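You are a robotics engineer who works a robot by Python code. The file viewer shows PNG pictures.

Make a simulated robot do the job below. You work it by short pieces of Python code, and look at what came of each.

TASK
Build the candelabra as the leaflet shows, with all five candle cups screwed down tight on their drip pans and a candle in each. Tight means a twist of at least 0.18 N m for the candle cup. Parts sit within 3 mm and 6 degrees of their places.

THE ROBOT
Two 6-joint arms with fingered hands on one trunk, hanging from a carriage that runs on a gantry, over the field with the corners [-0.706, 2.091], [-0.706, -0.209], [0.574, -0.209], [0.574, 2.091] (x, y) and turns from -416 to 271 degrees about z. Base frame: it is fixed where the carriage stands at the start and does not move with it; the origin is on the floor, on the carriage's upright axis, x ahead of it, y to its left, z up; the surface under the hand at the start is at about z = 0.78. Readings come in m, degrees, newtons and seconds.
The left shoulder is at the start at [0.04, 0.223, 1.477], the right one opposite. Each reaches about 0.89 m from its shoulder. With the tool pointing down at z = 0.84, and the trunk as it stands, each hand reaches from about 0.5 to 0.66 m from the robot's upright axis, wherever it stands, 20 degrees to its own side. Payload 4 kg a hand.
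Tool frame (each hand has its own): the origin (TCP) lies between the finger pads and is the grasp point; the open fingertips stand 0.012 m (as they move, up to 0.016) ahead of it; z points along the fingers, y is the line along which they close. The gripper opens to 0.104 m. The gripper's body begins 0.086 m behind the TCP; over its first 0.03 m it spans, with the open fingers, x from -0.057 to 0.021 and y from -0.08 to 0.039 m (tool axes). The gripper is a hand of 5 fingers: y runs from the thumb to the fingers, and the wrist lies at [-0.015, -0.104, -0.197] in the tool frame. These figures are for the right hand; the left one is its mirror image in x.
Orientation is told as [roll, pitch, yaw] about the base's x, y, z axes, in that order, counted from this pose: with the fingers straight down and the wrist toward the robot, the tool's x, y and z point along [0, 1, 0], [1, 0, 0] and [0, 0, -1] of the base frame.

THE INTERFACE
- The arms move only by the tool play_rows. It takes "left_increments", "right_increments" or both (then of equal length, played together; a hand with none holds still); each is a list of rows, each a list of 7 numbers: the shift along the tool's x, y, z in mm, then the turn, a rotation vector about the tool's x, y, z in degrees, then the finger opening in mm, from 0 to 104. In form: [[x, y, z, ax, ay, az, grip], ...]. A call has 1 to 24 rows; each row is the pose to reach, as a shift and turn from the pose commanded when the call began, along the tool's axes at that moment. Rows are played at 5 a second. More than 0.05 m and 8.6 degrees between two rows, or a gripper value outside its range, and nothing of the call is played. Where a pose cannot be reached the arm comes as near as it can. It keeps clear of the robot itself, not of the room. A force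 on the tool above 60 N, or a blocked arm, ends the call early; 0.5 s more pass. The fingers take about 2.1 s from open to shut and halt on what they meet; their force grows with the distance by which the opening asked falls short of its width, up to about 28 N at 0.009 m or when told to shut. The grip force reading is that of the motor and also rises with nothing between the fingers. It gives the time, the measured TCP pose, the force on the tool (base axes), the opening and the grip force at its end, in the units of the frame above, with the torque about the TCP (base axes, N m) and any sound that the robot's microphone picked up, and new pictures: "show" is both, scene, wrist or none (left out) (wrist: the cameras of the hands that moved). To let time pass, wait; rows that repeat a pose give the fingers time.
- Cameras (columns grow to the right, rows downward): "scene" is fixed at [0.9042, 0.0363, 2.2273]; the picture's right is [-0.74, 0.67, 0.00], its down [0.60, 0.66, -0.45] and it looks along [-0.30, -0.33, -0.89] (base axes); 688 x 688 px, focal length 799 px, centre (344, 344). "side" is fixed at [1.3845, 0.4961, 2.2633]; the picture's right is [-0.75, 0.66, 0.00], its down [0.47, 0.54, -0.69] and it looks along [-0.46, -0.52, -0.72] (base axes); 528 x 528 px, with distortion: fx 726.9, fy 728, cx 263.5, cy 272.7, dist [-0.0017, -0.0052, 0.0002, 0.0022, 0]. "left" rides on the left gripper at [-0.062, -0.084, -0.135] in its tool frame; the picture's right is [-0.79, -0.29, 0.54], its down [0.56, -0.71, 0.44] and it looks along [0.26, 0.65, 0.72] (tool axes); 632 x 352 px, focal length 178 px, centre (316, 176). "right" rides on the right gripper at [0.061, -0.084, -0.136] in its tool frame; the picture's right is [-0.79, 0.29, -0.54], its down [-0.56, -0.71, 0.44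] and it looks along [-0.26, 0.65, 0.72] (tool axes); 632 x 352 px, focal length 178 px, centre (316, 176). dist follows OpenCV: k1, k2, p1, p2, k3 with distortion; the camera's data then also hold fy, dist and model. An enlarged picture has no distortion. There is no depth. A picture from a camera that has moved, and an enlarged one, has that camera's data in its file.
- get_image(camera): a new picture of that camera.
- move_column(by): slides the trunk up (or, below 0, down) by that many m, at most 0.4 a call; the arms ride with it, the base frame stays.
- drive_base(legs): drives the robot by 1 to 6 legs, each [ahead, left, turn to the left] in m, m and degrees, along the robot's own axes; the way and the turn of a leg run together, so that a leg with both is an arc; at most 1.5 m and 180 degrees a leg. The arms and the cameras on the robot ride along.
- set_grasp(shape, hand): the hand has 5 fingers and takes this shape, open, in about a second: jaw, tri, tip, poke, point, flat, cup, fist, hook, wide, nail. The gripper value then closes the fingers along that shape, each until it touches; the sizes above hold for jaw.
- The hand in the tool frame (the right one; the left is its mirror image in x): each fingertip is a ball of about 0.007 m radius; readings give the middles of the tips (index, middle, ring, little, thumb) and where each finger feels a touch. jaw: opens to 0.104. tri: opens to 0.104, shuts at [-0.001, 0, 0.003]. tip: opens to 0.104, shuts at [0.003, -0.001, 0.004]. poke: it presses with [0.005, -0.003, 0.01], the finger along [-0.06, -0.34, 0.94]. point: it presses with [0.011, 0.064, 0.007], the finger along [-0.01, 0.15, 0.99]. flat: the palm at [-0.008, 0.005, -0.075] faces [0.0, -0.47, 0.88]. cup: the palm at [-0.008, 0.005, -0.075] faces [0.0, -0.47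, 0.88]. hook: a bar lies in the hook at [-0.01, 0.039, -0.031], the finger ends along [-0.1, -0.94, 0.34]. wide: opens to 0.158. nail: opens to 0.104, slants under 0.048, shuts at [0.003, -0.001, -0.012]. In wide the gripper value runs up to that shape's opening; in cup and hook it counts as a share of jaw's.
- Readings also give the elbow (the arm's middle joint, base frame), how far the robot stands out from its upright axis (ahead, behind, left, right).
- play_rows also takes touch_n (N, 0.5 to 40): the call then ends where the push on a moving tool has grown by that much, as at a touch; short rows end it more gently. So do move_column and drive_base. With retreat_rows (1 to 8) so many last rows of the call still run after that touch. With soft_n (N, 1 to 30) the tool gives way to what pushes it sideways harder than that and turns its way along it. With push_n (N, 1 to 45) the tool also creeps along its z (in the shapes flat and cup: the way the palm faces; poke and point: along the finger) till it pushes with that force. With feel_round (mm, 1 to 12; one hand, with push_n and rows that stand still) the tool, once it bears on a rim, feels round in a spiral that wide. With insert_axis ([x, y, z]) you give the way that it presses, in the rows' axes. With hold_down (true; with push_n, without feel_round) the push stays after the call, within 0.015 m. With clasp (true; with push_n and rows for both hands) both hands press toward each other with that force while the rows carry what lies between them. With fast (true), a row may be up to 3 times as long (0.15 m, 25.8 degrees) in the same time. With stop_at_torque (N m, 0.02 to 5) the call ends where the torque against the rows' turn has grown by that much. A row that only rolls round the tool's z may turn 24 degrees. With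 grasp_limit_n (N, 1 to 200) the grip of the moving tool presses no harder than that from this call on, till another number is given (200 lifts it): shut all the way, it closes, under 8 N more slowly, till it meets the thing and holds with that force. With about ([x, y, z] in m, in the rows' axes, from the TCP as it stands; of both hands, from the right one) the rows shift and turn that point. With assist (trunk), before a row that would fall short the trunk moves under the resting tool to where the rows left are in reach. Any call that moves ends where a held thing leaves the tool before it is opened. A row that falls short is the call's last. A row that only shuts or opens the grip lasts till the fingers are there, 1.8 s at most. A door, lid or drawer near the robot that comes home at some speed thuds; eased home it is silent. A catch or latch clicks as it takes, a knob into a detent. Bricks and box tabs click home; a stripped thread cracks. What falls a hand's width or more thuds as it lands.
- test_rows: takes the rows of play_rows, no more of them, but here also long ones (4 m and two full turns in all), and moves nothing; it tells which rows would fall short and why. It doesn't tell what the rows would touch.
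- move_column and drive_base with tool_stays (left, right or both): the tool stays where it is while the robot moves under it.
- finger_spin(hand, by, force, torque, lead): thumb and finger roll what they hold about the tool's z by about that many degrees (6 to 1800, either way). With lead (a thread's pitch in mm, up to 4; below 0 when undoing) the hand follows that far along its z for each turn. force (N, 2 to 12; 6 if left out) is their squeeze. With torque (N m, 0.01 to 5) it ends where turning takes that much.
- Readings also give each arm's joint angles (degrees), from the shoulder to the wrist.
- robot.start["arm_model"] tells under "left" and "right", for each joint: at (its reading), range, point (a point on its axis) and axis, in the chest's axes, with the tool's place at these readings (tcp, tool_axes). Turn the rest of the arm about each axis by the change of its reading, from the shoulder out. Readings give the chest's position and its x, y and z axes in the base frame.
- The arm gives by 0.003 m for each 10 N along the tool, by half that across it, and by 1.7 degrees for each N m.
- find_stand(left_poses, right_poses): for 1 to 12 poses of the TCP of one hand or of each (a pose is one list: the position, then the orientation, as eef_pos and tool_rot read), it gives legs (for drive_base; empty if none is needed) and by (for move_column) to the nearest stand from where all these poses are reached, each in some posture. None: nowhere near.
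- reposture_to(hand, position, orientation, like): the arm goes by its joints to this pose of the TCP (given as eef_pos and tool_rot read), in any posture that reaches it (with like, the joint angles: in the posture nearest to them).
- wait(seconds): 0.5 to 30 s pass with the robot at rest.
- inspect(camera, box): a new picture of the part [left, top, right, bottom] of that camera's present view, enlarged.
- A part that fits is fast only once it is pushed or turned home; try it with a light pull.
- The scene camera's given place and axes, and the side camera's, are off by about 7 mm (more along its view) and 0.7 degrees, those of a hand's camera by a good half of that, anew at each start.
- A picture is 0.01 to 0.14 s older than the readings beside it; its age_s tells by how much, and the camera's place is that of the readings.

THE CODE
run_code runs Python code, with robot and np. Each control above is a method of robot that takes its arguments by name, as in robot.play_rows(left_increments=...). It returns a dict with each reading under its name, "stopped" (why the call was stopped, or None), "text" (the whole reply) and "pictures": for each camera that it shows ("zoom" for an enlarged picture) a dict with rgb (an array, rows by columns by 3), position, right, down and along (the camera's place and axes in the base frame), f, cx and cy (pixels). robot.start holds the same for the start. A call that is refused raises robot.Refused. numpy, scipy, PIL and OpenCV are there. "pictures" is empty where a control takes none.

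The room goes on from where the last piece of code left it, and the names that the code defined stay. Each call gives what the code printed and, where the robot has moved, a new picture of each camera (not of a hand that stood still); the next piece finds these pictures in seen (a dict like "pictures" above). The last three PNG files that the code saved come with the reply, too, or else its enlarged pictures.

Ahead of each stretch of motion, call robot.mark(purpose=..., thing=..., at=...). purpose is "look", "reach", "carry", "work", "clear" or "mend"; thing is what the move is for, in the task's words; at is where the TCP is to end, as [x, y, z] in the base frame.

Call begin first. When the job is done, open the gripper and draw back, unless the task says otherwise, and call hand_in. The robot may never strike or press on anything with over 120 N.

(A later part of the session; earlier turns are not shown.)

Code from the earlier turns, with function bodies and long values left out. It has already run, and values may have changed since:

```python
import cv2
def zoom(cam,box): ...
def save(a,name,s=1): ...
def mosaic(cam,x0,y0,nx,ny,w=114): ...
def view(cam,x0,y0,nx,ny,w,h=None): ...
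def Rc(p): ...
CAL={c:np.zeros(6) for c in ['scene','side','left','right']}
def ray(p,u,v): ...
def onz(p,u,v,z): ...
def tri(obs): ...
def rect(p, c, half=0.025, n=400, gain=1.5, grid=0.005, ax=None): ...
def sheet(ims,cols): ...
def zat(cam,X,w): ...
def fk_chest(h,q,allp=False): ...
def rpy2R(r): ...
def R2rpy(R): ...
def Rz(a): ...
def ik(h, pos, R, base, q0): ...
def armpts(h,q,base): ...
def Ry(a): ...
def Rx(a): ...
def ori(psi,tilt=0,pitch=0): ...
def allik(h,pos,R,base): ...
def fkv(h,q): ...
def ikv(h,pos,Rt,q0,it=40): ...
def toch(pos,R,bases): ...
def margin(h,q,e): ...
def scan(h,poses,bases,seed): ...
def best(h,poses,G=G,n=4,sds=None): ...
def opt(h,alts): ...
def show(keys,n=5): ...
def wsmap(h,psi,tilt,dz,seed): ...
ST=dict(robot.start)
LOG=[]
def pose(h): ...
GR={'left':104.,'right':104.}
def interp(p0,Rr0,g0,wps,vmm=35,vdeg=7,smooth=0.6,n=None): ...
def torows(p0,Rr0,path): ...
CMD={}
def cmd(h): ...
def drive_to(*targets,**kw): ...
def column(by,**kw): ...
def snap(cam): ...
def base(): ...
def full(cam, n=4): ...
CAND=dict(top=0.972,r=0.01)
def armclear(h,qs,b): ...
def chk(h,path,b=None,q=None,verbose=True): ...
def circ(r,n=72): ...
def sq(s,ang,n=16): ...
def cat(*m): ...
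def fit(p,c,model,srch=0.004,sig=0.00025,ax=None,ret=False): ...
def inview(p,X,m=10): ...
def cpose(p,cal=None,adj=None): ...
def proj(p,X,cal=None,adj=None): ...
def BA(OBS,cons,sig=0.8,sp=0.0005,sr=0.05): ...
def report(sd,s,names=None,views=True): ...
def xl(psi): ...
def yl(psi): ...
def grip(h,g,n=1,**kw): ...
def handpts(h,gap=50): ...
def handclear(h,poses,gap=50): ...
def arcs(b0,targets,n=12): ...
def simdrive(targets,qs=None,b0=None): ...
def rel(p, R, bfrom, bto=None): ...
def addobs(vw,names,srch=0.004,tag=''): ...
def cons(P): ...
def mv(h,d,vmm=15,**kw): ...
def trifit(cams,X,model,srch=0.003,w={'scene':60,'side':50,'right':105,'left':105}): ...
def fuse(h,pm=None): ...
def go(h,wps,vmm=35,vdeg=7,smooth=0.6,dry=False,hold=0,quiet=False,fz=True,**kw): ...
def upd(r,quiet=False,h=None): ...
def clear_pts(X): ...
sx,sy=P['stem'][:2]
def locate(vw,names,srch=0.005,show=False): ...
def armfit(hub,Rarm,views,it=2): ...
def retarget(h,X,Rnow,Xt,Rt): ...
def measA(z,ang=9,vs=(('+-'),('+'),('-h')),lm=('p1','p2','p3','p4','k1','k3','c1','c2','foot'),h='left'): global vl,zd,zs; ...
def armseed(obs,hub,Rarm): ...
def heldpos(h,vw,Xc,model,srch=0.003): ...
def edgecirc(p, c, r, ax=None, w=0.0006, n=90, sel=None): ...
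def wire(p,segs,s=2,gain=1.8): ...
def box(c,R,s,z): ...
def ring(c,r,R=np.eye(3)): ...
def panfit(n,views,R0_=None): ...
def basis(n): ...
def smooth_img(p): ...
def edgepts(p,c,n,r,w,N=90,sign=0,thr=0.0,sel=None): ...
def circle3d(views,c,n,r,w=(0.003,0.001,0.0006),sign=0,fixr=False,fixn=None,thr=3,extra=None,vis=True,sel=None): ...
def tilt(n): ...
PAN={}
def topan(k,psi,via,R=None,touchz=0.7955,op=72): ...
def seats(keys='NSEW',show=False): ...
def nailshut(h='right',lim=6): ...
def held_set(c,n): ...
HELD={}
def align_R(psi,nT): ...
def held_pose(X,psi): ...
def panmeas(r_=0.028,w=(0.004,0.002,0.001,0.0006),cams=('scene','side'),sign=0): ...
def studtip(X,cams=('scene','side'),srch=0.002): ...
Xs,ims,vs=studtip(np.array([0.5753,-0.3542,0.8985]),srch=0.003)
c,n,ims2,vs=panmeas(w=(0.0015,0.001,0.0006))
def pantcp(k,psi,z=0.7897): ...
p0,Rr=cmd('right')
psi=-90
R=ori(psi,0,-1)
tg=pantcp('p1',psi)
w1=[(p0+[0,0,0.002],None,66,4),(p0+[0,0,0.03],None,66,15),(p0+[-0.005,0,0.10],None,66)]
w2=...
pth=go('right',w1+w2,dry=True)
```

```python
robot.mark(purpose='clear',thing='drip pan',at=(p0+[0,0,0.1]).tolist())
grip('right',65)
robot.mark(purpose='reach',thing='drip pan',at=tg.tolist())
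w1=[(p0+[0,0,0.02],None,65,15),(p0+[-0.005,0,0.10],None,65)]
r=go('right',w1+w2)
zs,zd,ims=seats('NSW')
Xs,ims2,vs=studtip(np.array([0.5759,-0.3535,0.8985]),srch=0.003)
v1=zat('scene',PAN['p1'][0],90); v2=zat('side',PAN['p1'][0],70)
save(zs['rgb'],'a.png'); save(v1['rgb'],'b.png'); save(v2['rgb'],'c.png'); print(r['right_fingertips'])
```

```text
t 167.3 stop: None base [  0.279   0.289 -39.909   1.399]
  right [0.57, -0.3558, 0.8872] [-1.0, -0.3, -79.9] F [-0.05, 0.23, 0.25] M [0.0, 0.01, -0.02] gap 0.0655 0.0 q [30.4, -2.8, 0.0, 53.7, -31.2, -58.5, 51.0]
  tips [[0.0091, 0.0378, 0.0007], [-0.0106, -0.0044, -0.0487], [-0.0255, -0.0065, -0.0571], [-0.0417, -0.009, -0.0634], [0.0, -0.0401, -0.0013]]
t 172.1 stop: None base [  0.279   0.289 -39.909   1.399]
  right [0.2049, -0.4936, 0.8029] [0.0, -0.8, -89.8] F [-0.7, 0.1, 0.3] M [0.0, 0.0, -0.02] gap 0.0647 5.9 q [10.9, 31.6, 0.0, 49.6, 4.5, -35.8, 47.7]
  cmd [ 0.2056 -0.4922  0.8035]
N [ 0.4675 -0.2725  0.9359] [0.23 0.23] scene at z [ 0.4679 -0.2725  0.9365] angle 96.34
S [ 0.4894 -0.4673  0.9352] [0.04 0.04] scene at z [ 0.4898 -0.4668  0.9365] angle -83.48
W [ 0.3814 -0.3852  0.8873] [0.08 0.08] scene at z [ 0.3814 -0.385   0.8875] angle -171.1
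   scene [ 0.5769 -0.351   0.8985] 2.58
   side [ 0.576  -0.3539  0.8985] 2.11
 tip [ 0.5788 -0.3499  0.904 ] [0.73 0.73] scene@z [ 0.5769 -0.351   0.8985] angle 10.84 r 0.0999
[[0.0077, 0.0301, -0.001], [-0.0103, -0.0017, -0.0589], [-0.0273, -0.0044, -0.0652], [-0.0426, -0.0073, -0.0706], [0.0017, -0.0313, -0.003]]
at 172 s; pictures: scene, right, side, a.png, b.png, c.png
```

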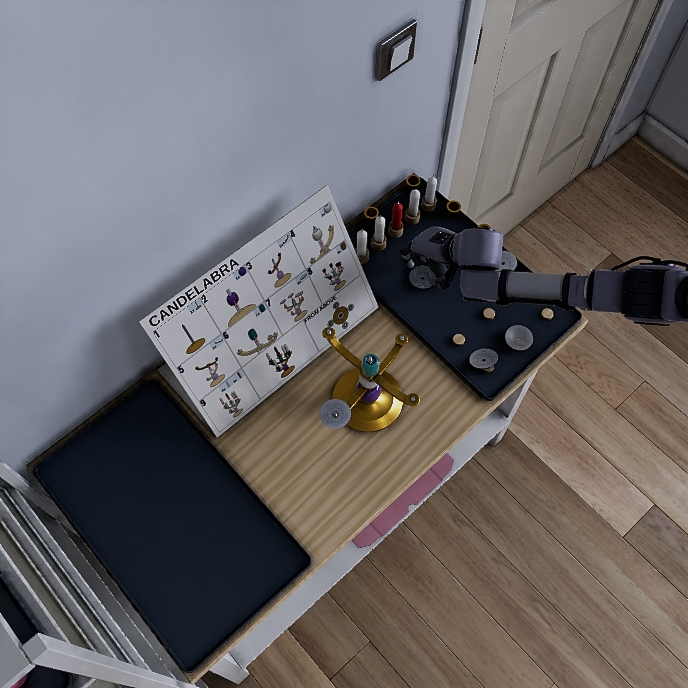

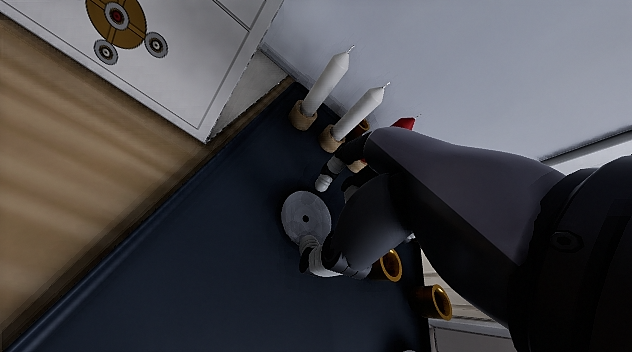

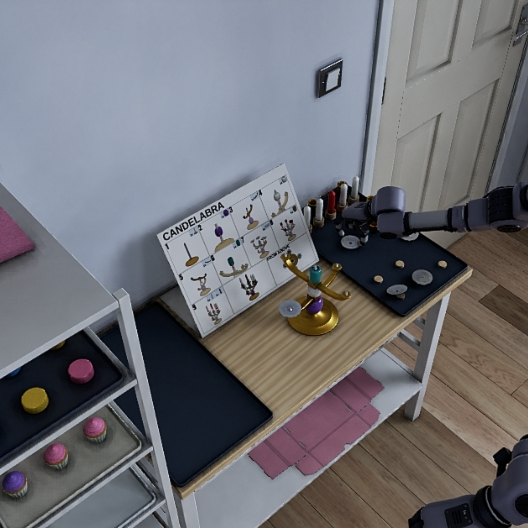

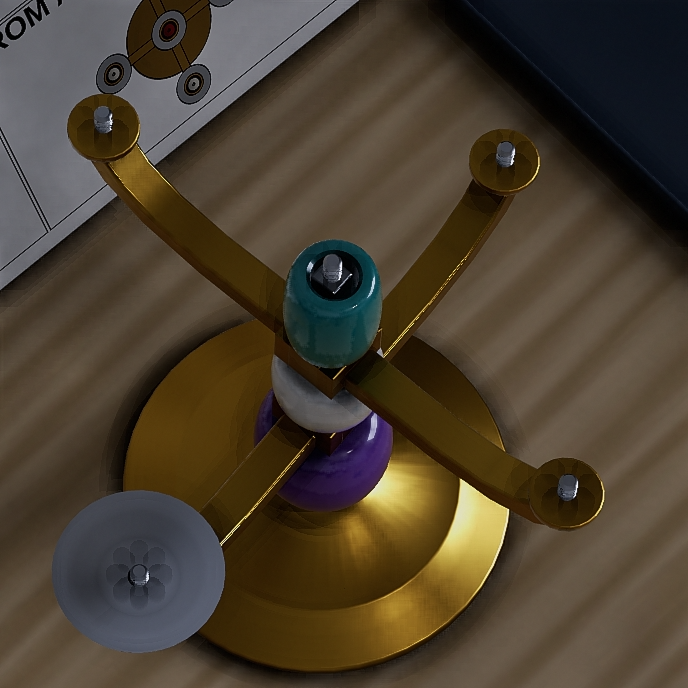

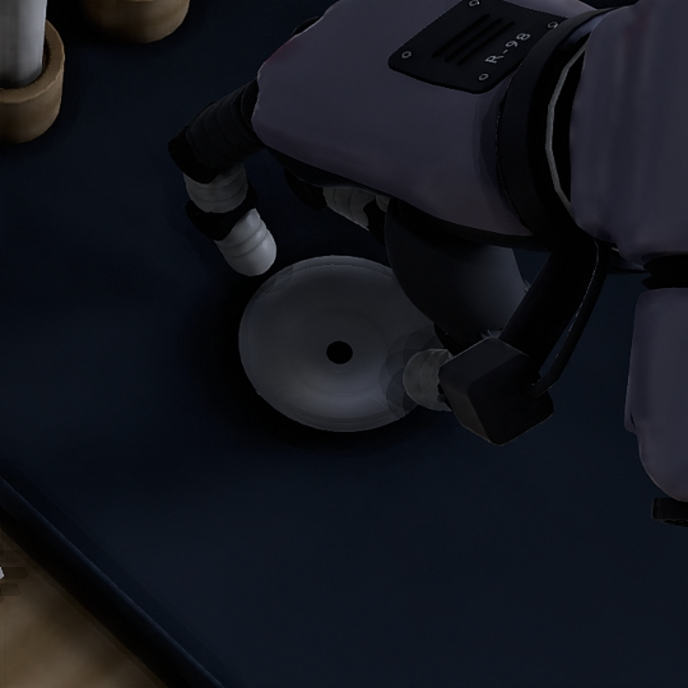

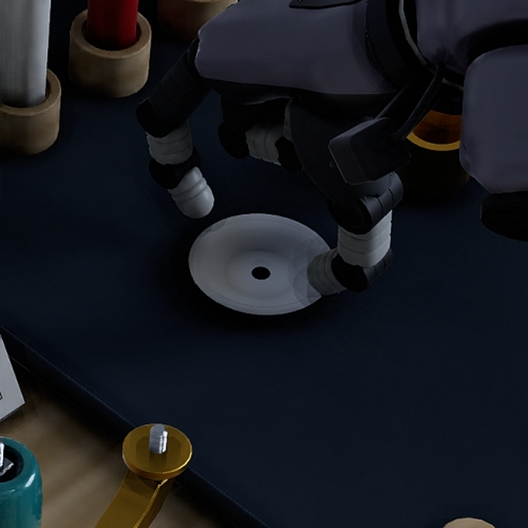

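```python
p,Rm=pose('right'); T=np.array(r['right_fingertips']); W_=p+T@Rm.T; print(W_)
ims=[]
for v in (v1,v2):
    im=(255*(v['rgb']/255.)**0.6).astype(np.uint8).copy()
    for X in W_[[0,4]]:
        u=proj(v,X-[0,0,0.002]); rr=v['f']*0.007/np.linalg.norm(X-v['position']); cv2.circle(im,(int(u[0]),int(u[1])),int(rr),(0,255,0),1)
    ims.append(cv2.resize(im,(600,600)))
save(np.hstack(ims),'a.png')
for L in LOG[-14:]: print(L['time_s'],L['right_finger_gap'],L['right_grasp_force'],L['right_fingertips'][0],L['right_fingertips'][4],L['right_fingertips'][1],L['right_eef_pos'])
print(r['text'])
```

```text
[[ 0.2127 -0.5237  0.8043]
 [ 0.1946 -0.4911  0.8618]
 [ 0.1776 -0.4884  0.868 ]
 [ 0.1623 -0.4855  0.8734]
 [ 0.2065 -0.4623  0.8055]]
141.4 0.0925 0.1 [0.0106, 0.0577, 0.0033] [0.0006, -0.0596, 0.0012] [-0.0096, -0.0044, -0.043] [0.234, -0.3889, 0.8053]
144.3 0.0579 0.1 [0.0092, 0.0356, -0.0047] [0.0001, -0.0361, -0.0061] [-0.0095, -0.004, -0.0473] [0.2269, -0.3856, 0.8045]
146.2 0.0635 0.1 [0.009, 0.0376, -0.0013] [0.0003, -0.0402, -0.0021] [-0.0095, -0.004, -0.0473] [0.2283, -0.3861, 0.7916]
148.5 0.0299 0.0 [0.0081, 0.0211, -0.0123] [0.0007, -0.0233, -0.0133] [-0.0095, -0.004, -0.0473] [0.2294, -0.3859, 0.7867]
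150.9 0.0607 0.0 [0.0088, 0.0374, -0.0024] [0.0002, -0.0387, -0.0036] [-0.0095, -0.004, -0.0473] [0.2283, -0.3852, 0.8014]
152.8 0.061 0.0 [0.0088, 0.0374, -0.0024] [0.0012, -0.0383, -0.0045] [-0.0095, -0.004, -0.0473] [0.2288, -0.3866, 0.7897]
154.9 0.0555 5.9 [0.0079, 0.029, -0.0063] [-0.0003, -0.0369, -0.0077] [-0.0105, -0.0018, -0.0588] [0.2284, -0.387, 0.7843]
156.3 0.0537 5.8 [0.0086, 0.0301, -0.008] [0.0001, -0.0345, -0.0087] [-0.0105, -0.0018, -0.0588] [0.228, -0.3863, 0.7832]
158.0 0.0537 5.6 [0.0086, 0.0301, -0.008] [0.0001, -0.0345, -0.0087] [-0.0105, -0.0018, -0.0588] [0.2291, -0.386, 0.7995]
162.8 0.0537 5.8 [0.0086, 0.0301, -0.008] [0.0001, -0.0345, -0.0087] [-0.0105, -0.0018, -0.0588] [0.5709, -0.3519, 0.9061]
165.1 0.0534 6.4 [0.0086, 0.0301, -0.008] [0.0009, -0.0327, -0.0102] [-0.0105, -0.0018, -0.0588] [0.5714, -0.3513, 0.8889]
165.8 0.0534 6.0 [0.0086, 0.0301, -0.008] [0.0009, -0.0327, -0.0102] [-0.0105, -0.0018, -0.0588] [0.5704, -0.356, 0.8877]
167.3 0.0655 0.0 [0.0091, 0.0378, 0.0007] [0.0, -0.0401, -0.0013] [-0.0106, -0.0044, -0.0487] [0.57, -0.3558, 0.8872]
172.1 0.0647 5.9 [0.0077, 0.0301, -0.001] [0.0017, -0.0313, -0.003] [-0.0103, -0.0017, -0.0589] [0.2049, -0.4936, 0.8029]
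time_s: 172.1
left_eef_pos: [0.8431, 0.2884, 1.0774]
left_tool_rot: [0.0, 0.0, -39.9]
left_force: [0.2, 0.1, -0.7]
left_moment: [0.01, -0.02, -0.06]
left_finger_gap: 0.0435
left_grasp_force: 0.0
left_shape: tri
left_fingertips: [[-0.0079, 0.0291, 0.004], [0.0099, 0.0297, 0.0037], [0.0258, -0.0069, -0.0565], [0.0411, -0.0094, -0.062], [0.0003, -0.0294, 0.0039]]
left_joint angles: [-4.4, 38.7, 0.0, 133.5, 28.0, -85.7, 25.5]
left_elbow: [0.5994, 0.5933, 1.1284]
right_eef_pos: [0.2049, -0.4936, 0.8029]
right_tool_rot: [0.0, -0.8, -89.8]
right_force: [-0.7, 0.1, 0.3]
right_moment: [0.0, 0.0, -0.02]
right_finger_gap: 0.0647
right_grasp_force: 5.9
right_shape: nail
right_fingertips: [[0.0077, 0.0301, -0.001], [-0.0103, -0.0017, -0.0589], [-0.0273, -0.0044, -0.0652], [-0.0426, -0.0073, -0.0706], [0.0017, -0.0313, -0.003]]
right_joint angles: [10.9, 31.6, 0.0, 49.6, 4.5, -35.8, 47.7]
right_elbow: [0.1157, -0.1007, 1.1195]
right joints allow a turn about the tool's z of: [50.0, -40.0]
trunk travel left (down, up): [-0.652, 0.148]
robot x, y, heading: [0.2779, 0.2874, -39.9]
stands out: [0.498, 0.094, 0.517, 0.705]
chest position: [0.2793, 0.2887, 1.3992]
chest axes: [[0.7671, -0.6416, 0.0001], [0.6416, 0.7671, 0.0001], [-0.0001, 0.0, 1.0]]
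at 172 s; pictures: a.png
```

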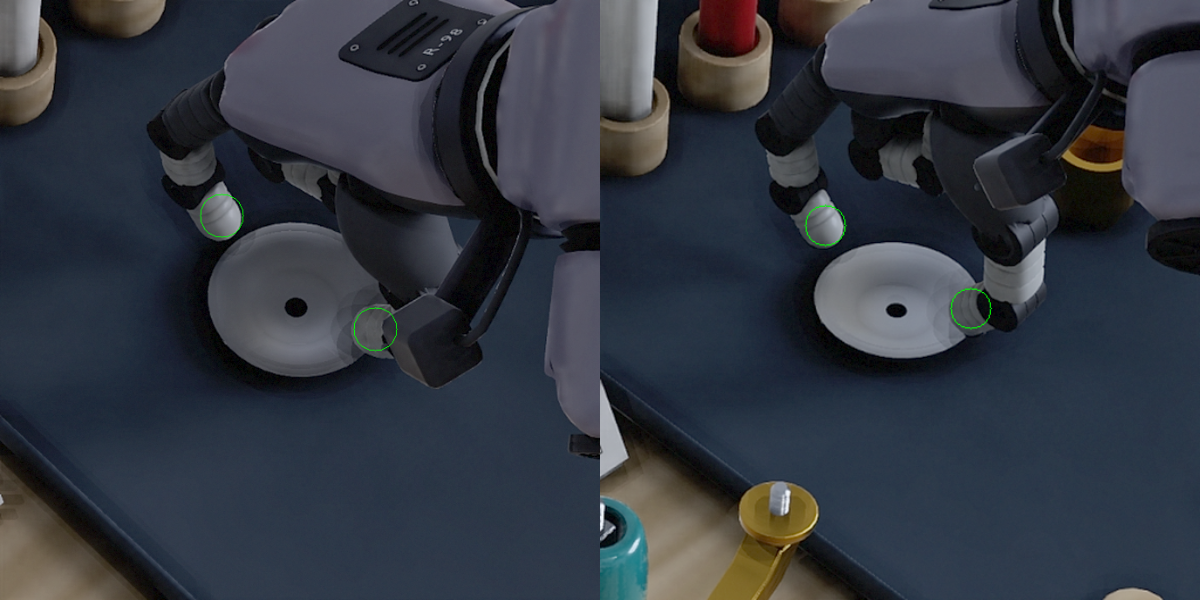

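```python
robot.mark(purpose='mend',thing='drip pan',at=cmd('right')[0].tolist())
r=robot.play_rows(right_increments=[[0,0,0,0,0,0,70],[0,0,0,0,0,0,61]]); GR['right']=61; upd(r,h='right'); print(r['right_fingertips'])
def tipsw(h='right',use_cmd=True):
    p,Rm=cmd(h) if use_cmd else pose(h); return p+np.array(ST[h+'_fingertips'])@Rm.T
T=tipsw(); print(T[[0,4]], (T[0]+T[4])/2, PAN['p1'][0])
```

```text
t 174.2 stop: None base [  0.279   0.289 -39.909   1.399]
  right [0.2044, -0.4937, 0.8032] [-0.1, -0.9, -89.8] F [-0.15, 0.04, 0.13] M [0.0, -0.01, 0.0] gap 0.0635 5.3 q [10.8, 31.6, 0.0, 49.7, 4.3, -35.9, 47.9]
[[0.0086, 0.0313, -0.0018], [-0.011, -0.0042, -0.0493], [-0.0259, -0.0069, -0.0577], [-0.0418, -0.0092, -0.0647], [0.0017, -0.0346, -0.0021]]
[[ 0.2142 -0.5235  0.8059]
 [ 0.2072 -0.4576  0.8051]] [ 0.2107 -0.4905  0.8055] [ 0.2097 -0.4914  0.7887]
at 174 s; pictures: scene, side
```

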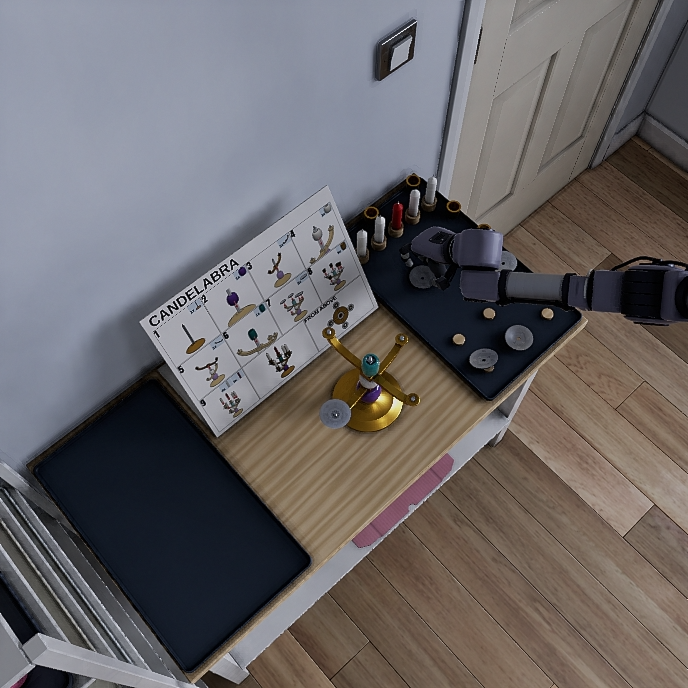

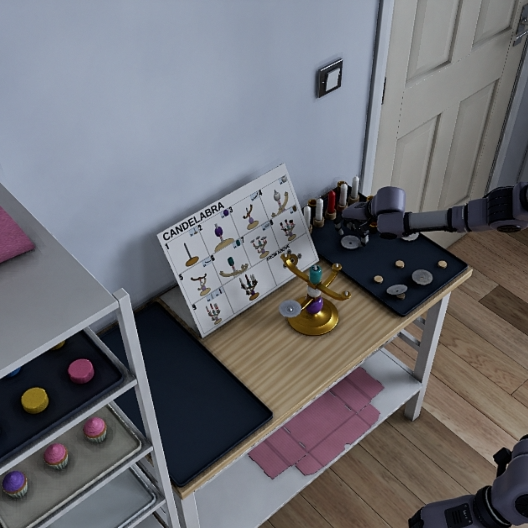

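```python
g=robot.get_image(camera='right'); print([k for k in g.keys()]); print(g['text'][:600])
for L in LOG[-30:]: print(L['time_s'],L['right_shape'],L['right_finger_gap'],L['right_grasp_force'],L['right_fingertips'][0],L['right_fingertips'][4],L['right_fingertips'][1],L.get('right_touch'))
v2=zat('side',cmd('right')[0]+[0,0,0.03],70); save((255*(v2['rgb']/255.)**0.6),'a.png',1.5)
v=full('right'); save((255*(v['rgb']/255.)**0.6)[300:1300,900:1900],'b.png')
```

```text
['stopped', 'text', 'taken', 'pictures']
taken
107.4 tri 0.0241 10.1 [0.0076, 0.0207, 0.0032] [0.0003, -0.019, 0.003] [-0.0101, 0.0183, 0.0036] [[0.0061, 0.0162, 0.0037], [-0.008, 0.0142, 0.0039], None, None, [0.0013, -0.0135, 0.003]]
111.8 tri 0.0241 10.0 [0.0076, 0.0207, 0.0032] [0.0003, -0.019, 0.003] [-0.0101, 0.0183, 0.0036] [[0.0063, 0.0168, 0.0044], [-0.008, 0.0136, 0.0039], None, None, [0.0004, -0.0141, 0.0038]]
113.5 tri 0.0241 10.4 [0.0076, 0.0207, 0.0032] [0.0003, -0.019, 0.003] [-0.0101, 0.0183, 0.0036] [[0.0049, 0.0162, 0.0032], [-0.0082, 0.0134, 0.0039], None, None, [0.0016, -0.0146, 0.003]]
116.9 tri 0.0241 9.6 [0.0076, 0.0207, 0.0032] [0.0003, -0.019, 0.003] [-0.0101, 0.0183, 0.0036] [[0.0058, 0.016, 0.0035], [-0.008, 0.0146, 0.0043], None, None, [0.0013, -0.014, 0.0028]]
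118.1 tri 0.0241 10.6 [0.0076, 0.0207, 0.0032] [0.0003, -0.019, 0.003] [-0.0101, 0.0183, 0.0036] [[0.0055, 0.0156, 0.0043], [-0.008, 0.0135, 0.0032], None, None, [0.0015, -0.0139, 0.0026]]
122.1 tri 0.0241 9.7 [0.0076, 0.0207, 0.0032] [0.0003, -0.019, 0.003] [-0.0101, 0.0183, 0.0036] [[0.0069, 0.0163, 0.0039], [-0.0085, 0.0138, 0.0047], None, None, [0.0009, -0.0134, 0.003]]
123.7 tri 0.0241 9.6 [0.0076, 0.0207, 0.0032] [0.0003, -0.019, 0.003] [-0.0101, 0.0183, 0.0036] [[0.007, 0.0164, 0.0043], [-0.0082, 0.0143, 0.0044], None, None, [0.0009, -0.0142, 0.0025]]
127.4 tri 0.0254 10.3 [0.0076, 0.0207, 0.0032] [0.0003, -0.019, 0.003] [-0.0101, 0.0183, 0.0036] [[0.0078, 0.0159, 0.0037], [-0.0082, 0.0149, 0.0058], None, None, [0.0012, -0.0141, 0.003]]
129.1 tri 0.0484 0.0 [0.0081, 0.0309, 0.0035] [0.0002, -0.0319, 0.0029] [-0.0097, 0.0316, 0.004] None
132.8 tri 0.071 0.1 [0.0094, 0.0418, 0.004] [-0.0002, -0.0446, 0.0031] [-0.0098, 0.0427, 0.0045] None
134.7 tri 0.0657 0.1 [0.0095, 0.0398, 0.0039] [-0.0006, -0.0405, 0.0032] [-0.0098, 0.0405, 0.0041] None
136.0 tri 0.0479 5.8 [0.0084, 0.0308, 0.0033] [-0.0009, -0.0333, 0.0033] [-0.01, 0.0313, 0.0041] [[0.008, 0.0248, 0.0052], [-0.0077, 0.0258, 0.0041], None, None, [-0.0001, -0.0285, 0.0047]]
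137.7 tri 0.039 0.9 [0.0079, 0.0257, 0.0044] [0.0008, -0.0303, 0.0031] [-0.0101, 0.0262, 0.0051] [[0.0067, 0.0203, 0.005], [-0.0068, 0.0208, 0.0052], None, None, [-0.0052, -0.0325, 0.0121]]
139.5 tri 0.0395 0.0 [0.0079, 0.0266, 0.0034] [0.0003, -0.0278, 0.0023] [-0.0099, 0.0273, 0.0041] None
140.5 tri 0.0691 0.0 [0.0091, 0.042, 0.0041] [-0.0002, -0.0434, 0.0022] [-0.0101, 0.0428, 0.0042] None
141.4 nail 0.0925 0.1 [0.0106, 0.0577, 0.0033] [0.0006, -0.0596, 0.0012] [-0.0096, -0.0044, -0.043] None
144.3 nail 0.0579 0.1 [0.0092, 0.0356, -0.0047] [0.0001, -0.0361, -0.0061] [-0.0095, -0.004, -0.0473] None
146.2 nail 0.0635 0.1 [0.009, 0.0376, -0.0013] [0.0003, -0.0402, -0.0021] [-0.0095, -0.004, -0.0473] [None, None, None, None, [0.0043, -0.0414, 0.0075]]
148.5 nail 0.0299 0.0 [0.0081, 0.0211, -0.0123] [0.0007, -0.0233, -0.0133] [-0.0095, -0.004, -0.0473] [[0.0084, 0.0216, -0.005], None, None, None, [0.004, -0.0266, -0.0056]]
150.9 nail 0.0607 0.0 [0.0088, 0.0374, -0.0024] [0.0002, -0.0387, -0.0036] [-0.0095, -0.004, -0.0473] None
152.8 nail 0.061 0.0 [0.0088, 0.0374, -0.0024] [0.0012, -0.0383, -0.0045] [-0.0095, -0.004, -0.0473] None
154.9 nail 0.0555 5.9 [0.0079, 0.029, -0.0063] [-0.0003, -0.0369, -0.0077] [-0.0105, -0.0018, -0.0588] [[0.01, 0.0256, -0.0005], None, None, None, [0.0055, -0.0341, -0.0001]]
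156.3 nail 0.0537 5.8 [0.0086, 0.0301, -0.008] [0.0001, -0.0345, -0.0087] [-0.0105, -0.0018, -0.0588] [[0.0085, 0.0251, -0.0078], None, None, None, [0.0033, -0.03, -0.0049]]
158.0 nail 0.0537 5.6 [0.0086, 0.0301, -0.008] [0.0001, -0.0345, -0.0087] [-0.0105, -0.0018, -0.0588] [[0.0075, 0.0251, -0.0081], None, None, None, [0.0002, -0.028, -0.0083]]
162.8 nail 0.0537 5.8 [0.0086, 0.0301, -0.008] [0.0001, -0.0345, -0.0087] [-0.0105, -0.0018, -0.0588] [[0.0083, 0.0249, -0.0076], None, None, None, [0.0011, -0.0276, -0.0083]]
165.1 nail 0.0534 6.4 [0.0086, 0.0301, -0.008] [0.0009, -0.0327, -0.0102] [-0.0105, -0.0018, -0.0588] [[0.0081, 0.026, -0.0078], None, None, None, [0.0025, -0.0263, -0.008]]
165.8 nail 0.0534 6.0 [0.0086, 0.0301, -0.008] [0.0009, -0.0327, -0.0102] [-0.0105, -0.0018, -0.0588] [[0.0084, 0.0262, -0.0085], None, None, None, [0.0019, -0.0274, -0.0087]]
167.3 nail 0.0655 0.0 [0.0091, 0.0378, 0.0007] [0.0, -0.0401, -0.0013] [-0.0106, -0.0044, -0.0487] None
172.1 nail 0.0647 5.9 [0.0077, 0.0301, -0.001] [0.0017, -0.0313, -0.003] [-0.0103, -0.0017, -0.0589] None
174.2 nail 0.0635 5.3 [0.0086, 0.0313, -0.0018] [0.0017, -0.0346, -0.0021] [-0.011, -0.0042, -0.0493] None
at 174 s; pictures: a.png, b.png
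```

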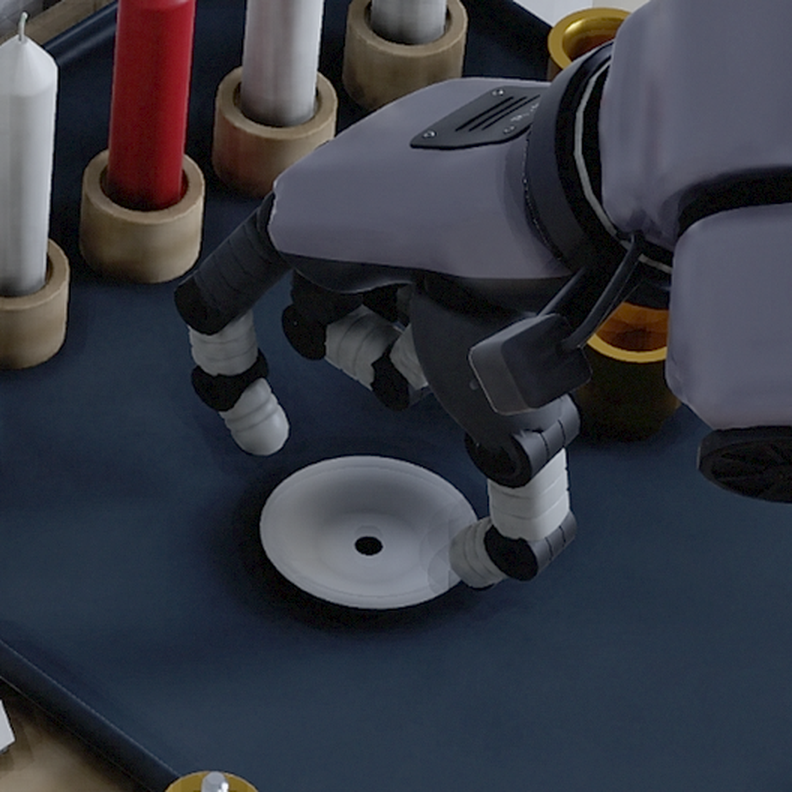

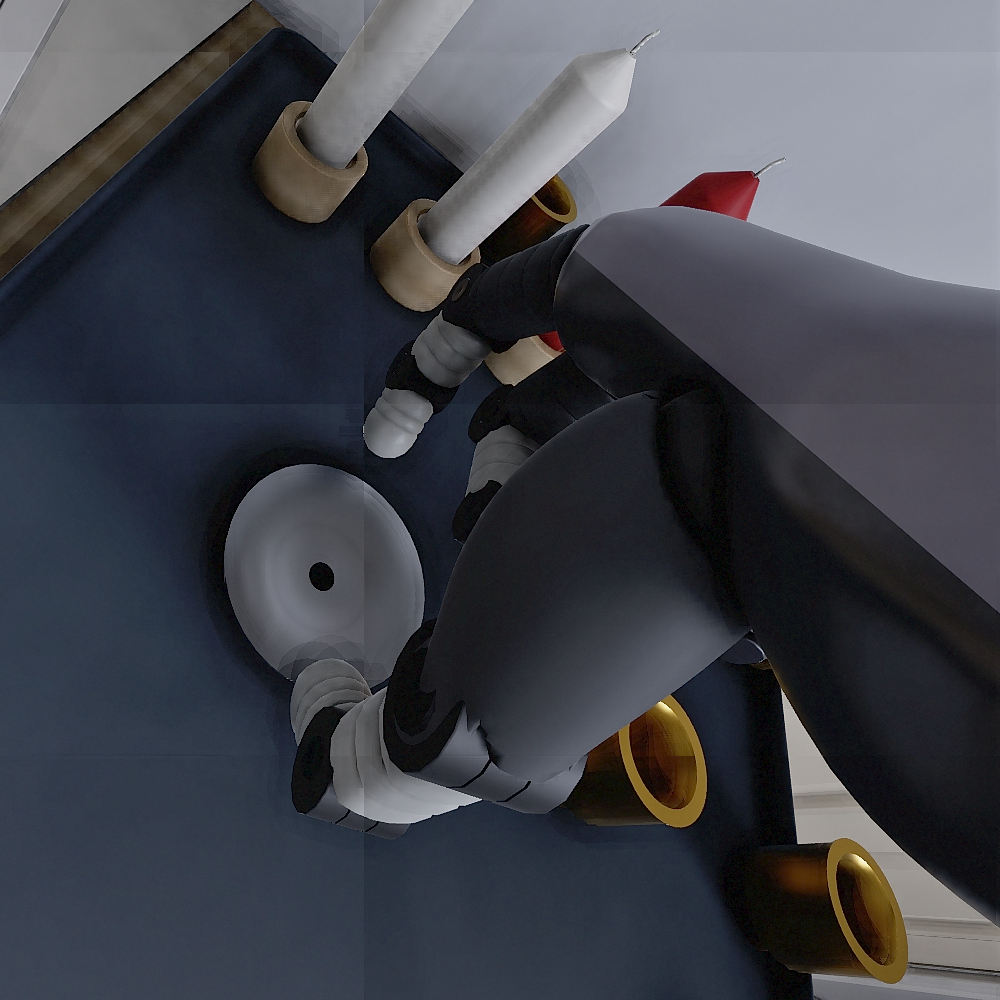

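```python
r=grip('right',61,grasp_limit_n=200)
T=tipsw(); print(T[[0,4]], (T[0]+T[4])/2, PAN['p1'][0])
```

```text
t 174.7 stop: None base [  0.279   0.289 -39.909   1.399]
  right [0.2044, -0.4937, 0.8032] [-0.1, -0.9, -89.8] F [0.1, -0.21, -0.04] M [-0.02, 0.02, 0.0] gap 0.0615 0.0 q [10.8, 31.6, 0.0, 49.7, 4.3, -35.9, 47.9]
  tips [[0.009, 0.0368, -0.003], [-0.01, -0.0043, -0.0468], [-0.0259, -0.0069, -0.055], [-0.0416, -0.0098, -0.0621], [-0.0004, -0.0384, -0.0041]]
[[ 0.2146 -0.5289  0.8072]
 [ 0.2051 -0.4537  0.807 ]] [ 0.2099 -0.4913  0.8071] [ 0.2097 -0.4914  0.7887]
at 175 s; pictures: scene, side
```

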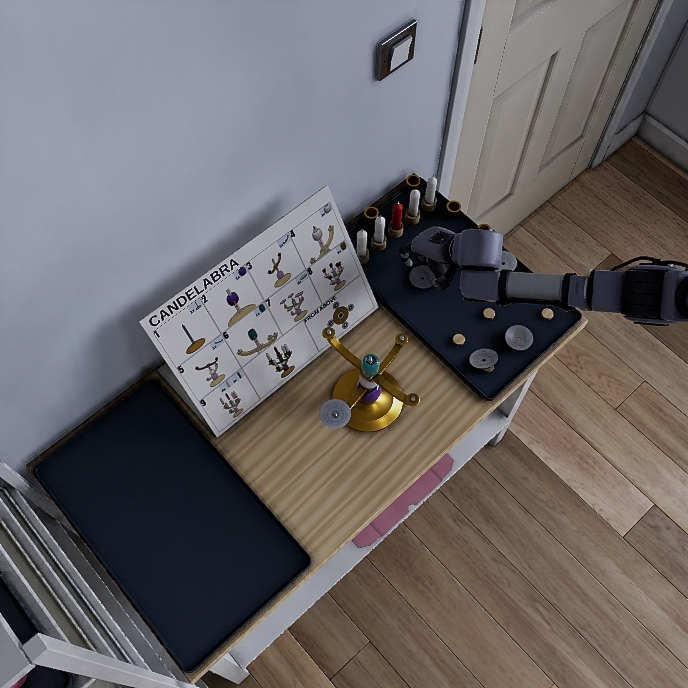

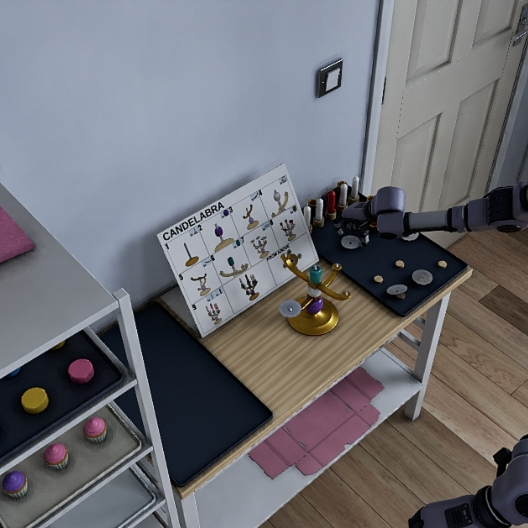

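```python
print(CAL)
def handmeas(X,model,srch=0.004,h='right',w=158):
    v=zat(h,X,w); Y,vis,s=fit(v,X,model,srch); print(' hand cam',Y,'diff',((Y-X)*1000).round(1),'score',round(s,1)); return Y,vis,v
Y,vis,v=handmeas(PAN['p1'][0],circ(.028)); 
p,Rm=pose('right'); print('tool coords (reading)',Rm.T@(Y-p)); 
save(vis,'a.png',1.5)
```

```text
{'scene': array([-0.0018,  0.0022,  0.0015, -0.0084,  0.0001,  0.0009]), 'side': array([ 0.0008,  0.0022,  0.0063, -0.0088, -0.0089,  0.009 ]), 'left': array([-0.0018, -0.0006,  0.002 ,  0.0079, -0.0007,  0.0023]), 'right': array([-0.003 , -0.0011,  0.002 ,  0.005 , -0.0048, -0.0016])}
 hand cam [ 0.2089 -0.4918  0.7887] diff [-0.9 -0.4  0. ] score 4.0
tool coords (reading) [ 0.0045 -0.0021  0.0145]
at 175 s; pictures: a.png
```

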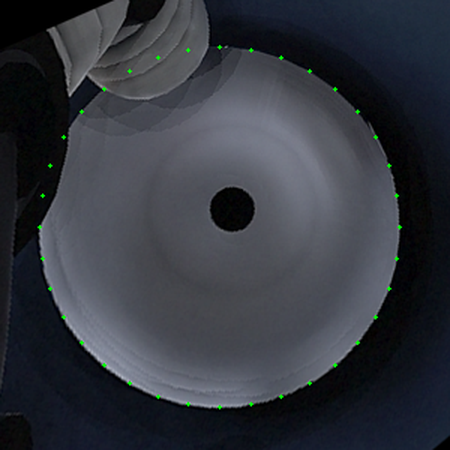

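```python
p0,Rr=cmd('right'); tg=np.array([p0[0]+0.0003,p0[1]+0.0016,0.7875])
robot.mark(purpose='reach',thing='drip pan',at=tg.tolist())
r=go('right',[(tg+[0,0,0.008],None,None,5),(tg,None,None,2.5)],touch_n=2.5,smooth=0.3)
Y,vis,v=handmeas(PAN['p1'][0],circ(.028)); p,Rm=pose('right'); print('tool coords (reading)',Rm.T@(Y-p)); print(r['right_fingertips'])
v2=zat('side',PAN['p1'][0],50); save((255*(v2['rgb']/255.)**0.6),'a.png',1.3)
```

```text
t 176.5 stop: stopped in row 6 (right hand): the force on the tool changed by as much as was asked; the commanded pose now lies on the row's line, as far along as the tool got base [  0.279   0.289 -39.909   1.399]
  right [0.2053, -0.4896, 0.7907] [-0.1, -0.8, -89.8] F [-0.3, 1.1, 0.0] M [0.03, -0.02, 0.02] gap 0.0614 0.1 q [12.3, 30.5, 0.0, 45.5, 3.0, -33.0, 47.8]
  extra {'right_touch': [None, None, None, None, [0.0049, -0.0389, 0.0053]]}
  cmd [ 0.2059 -0.4906  0.7907]
 hand cam [ 0.2082 -0.4918  0.7887] diff [-1.5 -0.4  0. ] score 3.8
tool coords (reading) [0.0029 0.0021 0.002 ]
[[0.009, 0.0368, -0.003], [-0.01, -0.0043, -0.0468], [-0.0259, -0.0069, -0.055], [-0.0416, -0.0098, -0.0621], [-0.0004, -0.0389, -0.0032]]
at 176 s; pictures: scene, right, side, a.png
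```

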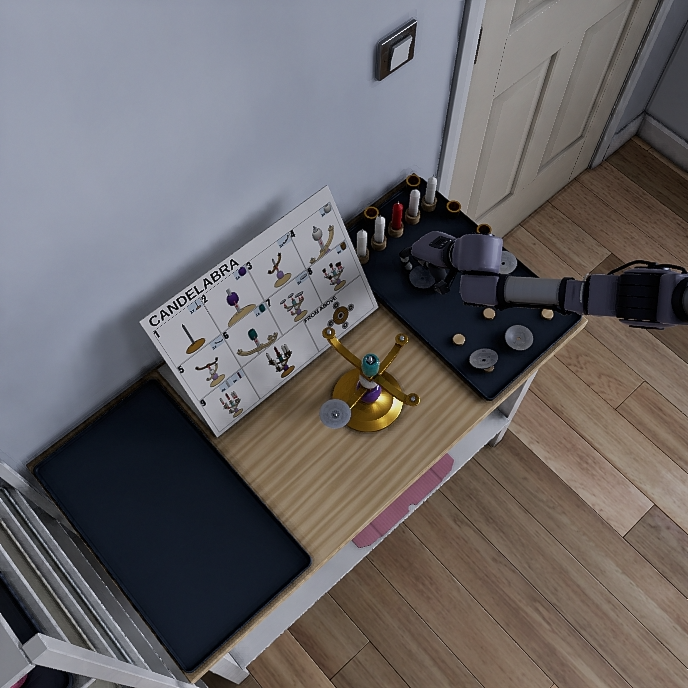

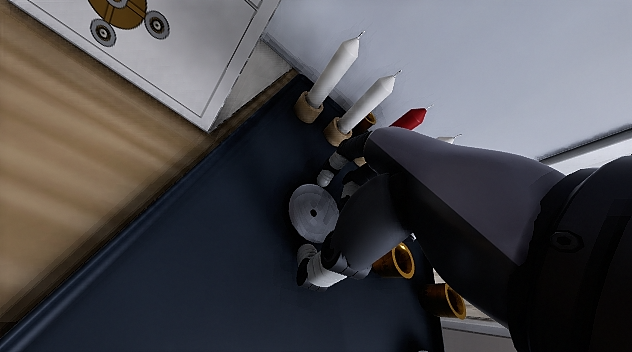

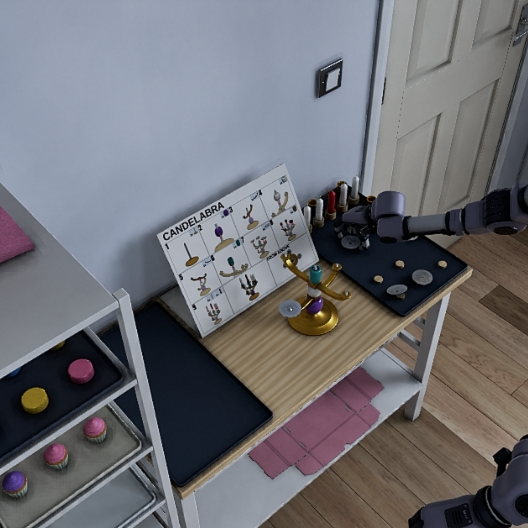

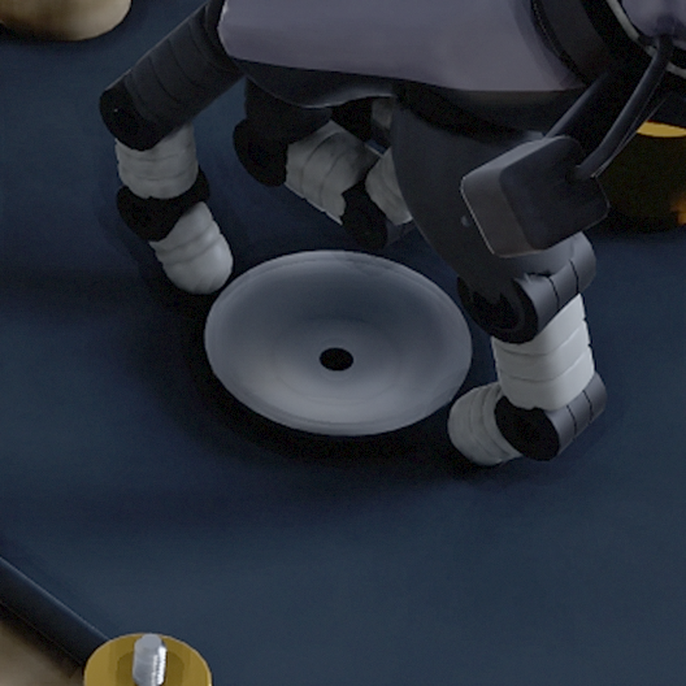

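```python
def nailshut2(h='right',lim=6,sink=0.0072):
    p0,Rr0=cmd(h); dz=Rr0[:,2]
    seq=[(0.25,57),(0.45,57),(0.65,53),(0.8,53),(0.92,49),(1,49),(1,45),(1,45),(1,41),(1,41),(1,41)]
    r=robot.play_rows(**{h+'_increments':torows(p0,Rr0,[(p0+dz*a*sink,Rr0,g) for a,g in seq])},grasp_limit_n=lim)
    CMD[h]=(p0+dz*sink,Rr0); GR[h]=seq[-1][1]; upd(r,h=h); print(r[h+'_fingertips']); return r
robot.mark(purpose='reach',thing='drip pan',at=(cmd('right')[0]-[0,0,0.007]).tolist())
r=nailshut2()
v2=zat('side',PAN['p1'][0],50); save((255*(v2['rgb']/255.)**0.6),'a.png',1.3)
```

```text
t 178.9 stop: None base [  0.279   0.289 -39.909   1.399]
  right [0.2071, -0.4903, 0.7838] [0.0, -0.4, -89.8] F [-0.68, 4.11, 7.97] M [0.24, 0.0, 0.03] gap 0.0544 5.9 q [13.6, 30.0, 0.0, 42.9, 3.0, -31.7, 47.0]
  extra {'right_touch': [[0.007, 0.0238, -0.0069], None, None, None, [0.0042, -0.032, -0.0022]]}
[[0.0088, 0.0293, -0.0068], [-0.0104, -0.0017, -0.059], [-0.0266, -0.0051, -0.066], [-0.043, -0.0069, -0.0707], [0.0003, -0.036, -0.0089]]
at 179 s; pictures: scene, right, side, a.png
```

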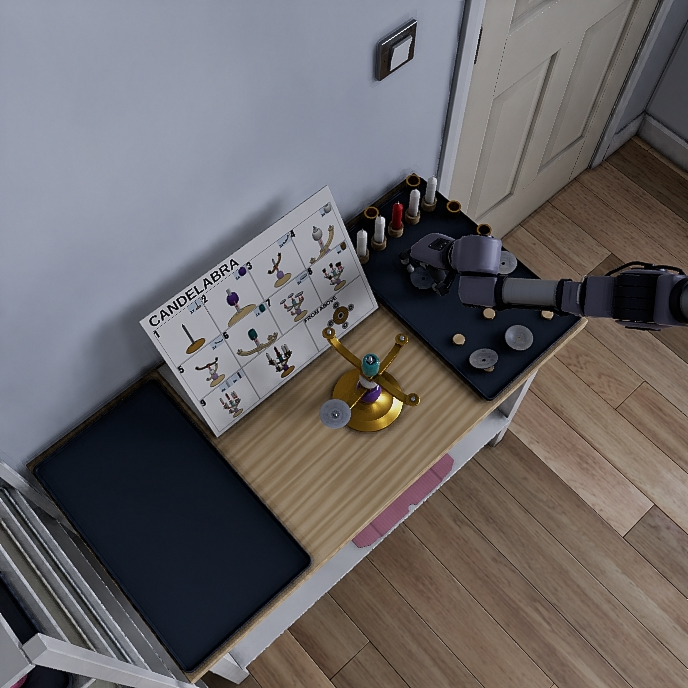

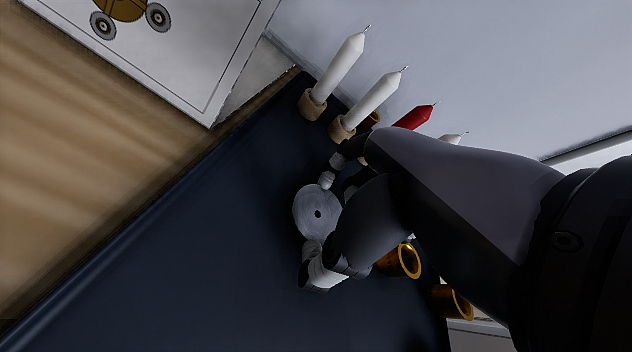

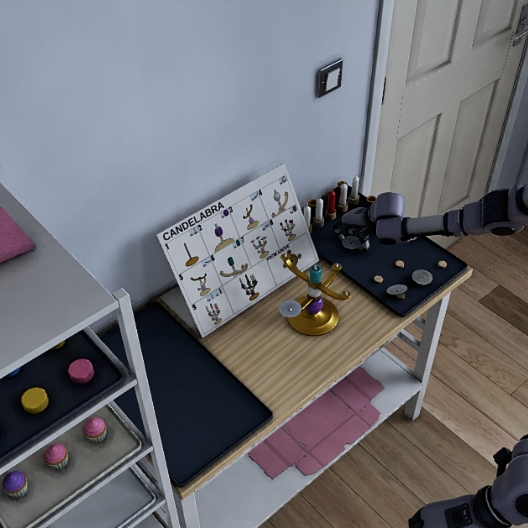

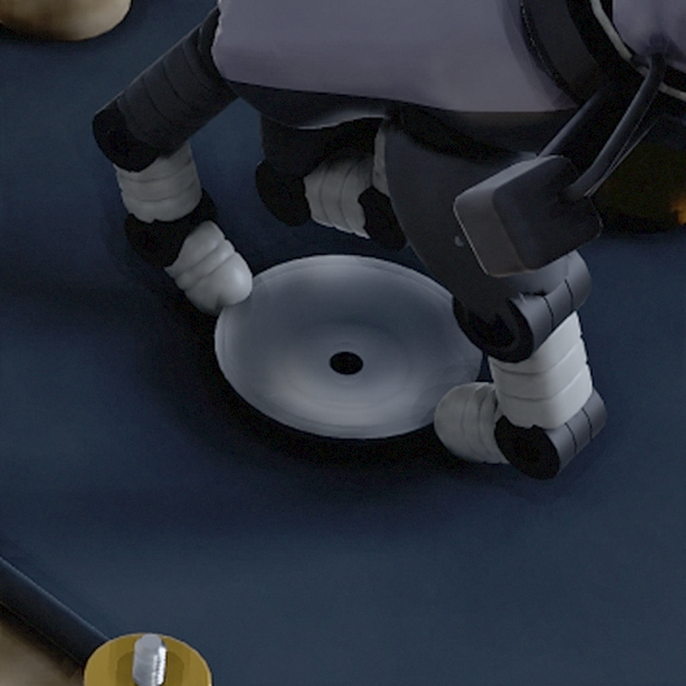

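```python
p0,Rr=cmd('right')
robot.mark(purpose='carry',thing='drip pan',at=(p0+[0,0,0.016]).tolist())
def slowlift(h='right',zs=(0.7,1.4,2,2.5,3,4,6,10,16)):
    p0,Rr=cmd(h)
    r=robot.play_rows(**{h+'_increments':torows(p0,Rr,[(p0+[0,0,z/1000],Rr,GR[h]) for z in zs])}); CMD[h]=(p0+[0,0,zs[-1]/1000],Rr); upd(r,h=h); print(r[h+'_fingertips']); return r
r=slowlift()
HELD.update(c=np.array([0.0035,-0.0006,-0.006]),n=np.array([0,0.017,-1.]))
c,n,ims,vs=panmeas(w=(0.003,0.002,0.001,0.0006),cams=('scene','side','right'))
save(sheet(ims,3),'b.png',1.2); save((255*(vs[1]['rgb']/255.)**0.6),'a.png',1.3)
```

```text
t 181.0 stop: None base [  0.279   0.289 -39.909   1.399]
  right [0.2067, -0.4904, 0.8003] [-0.1, -0.9, -89.9] F [-0.5, -0.3, -0.5] M [0.02, 0.01, 0.02] gap 0.0537 6.3 q [11.1, 31.1, 0.0, 48.6, 3.5, -35.0, 48.2]
  extra {'right_touch': [[0.0063, 0.0259, -0.0087], None, None, None, [0.0017, -0.0281, -0.0093]]}
[[0.0086, 0.0305, -0.0084], [-0.0104, -0.0017, -0.059], [-0.0266, -0.0051, -0.066], [-0.043, -0.0069, -0.0707], [-0.0001, -0.0342, -0.0087]]
 pan [ 0.2089 -0.4912  0.803 ] (1.8, -170) vs expected [-0.4 -1.2 -2.5]
at 181 s; pictures: scene, right, side, b.png, a.png
```

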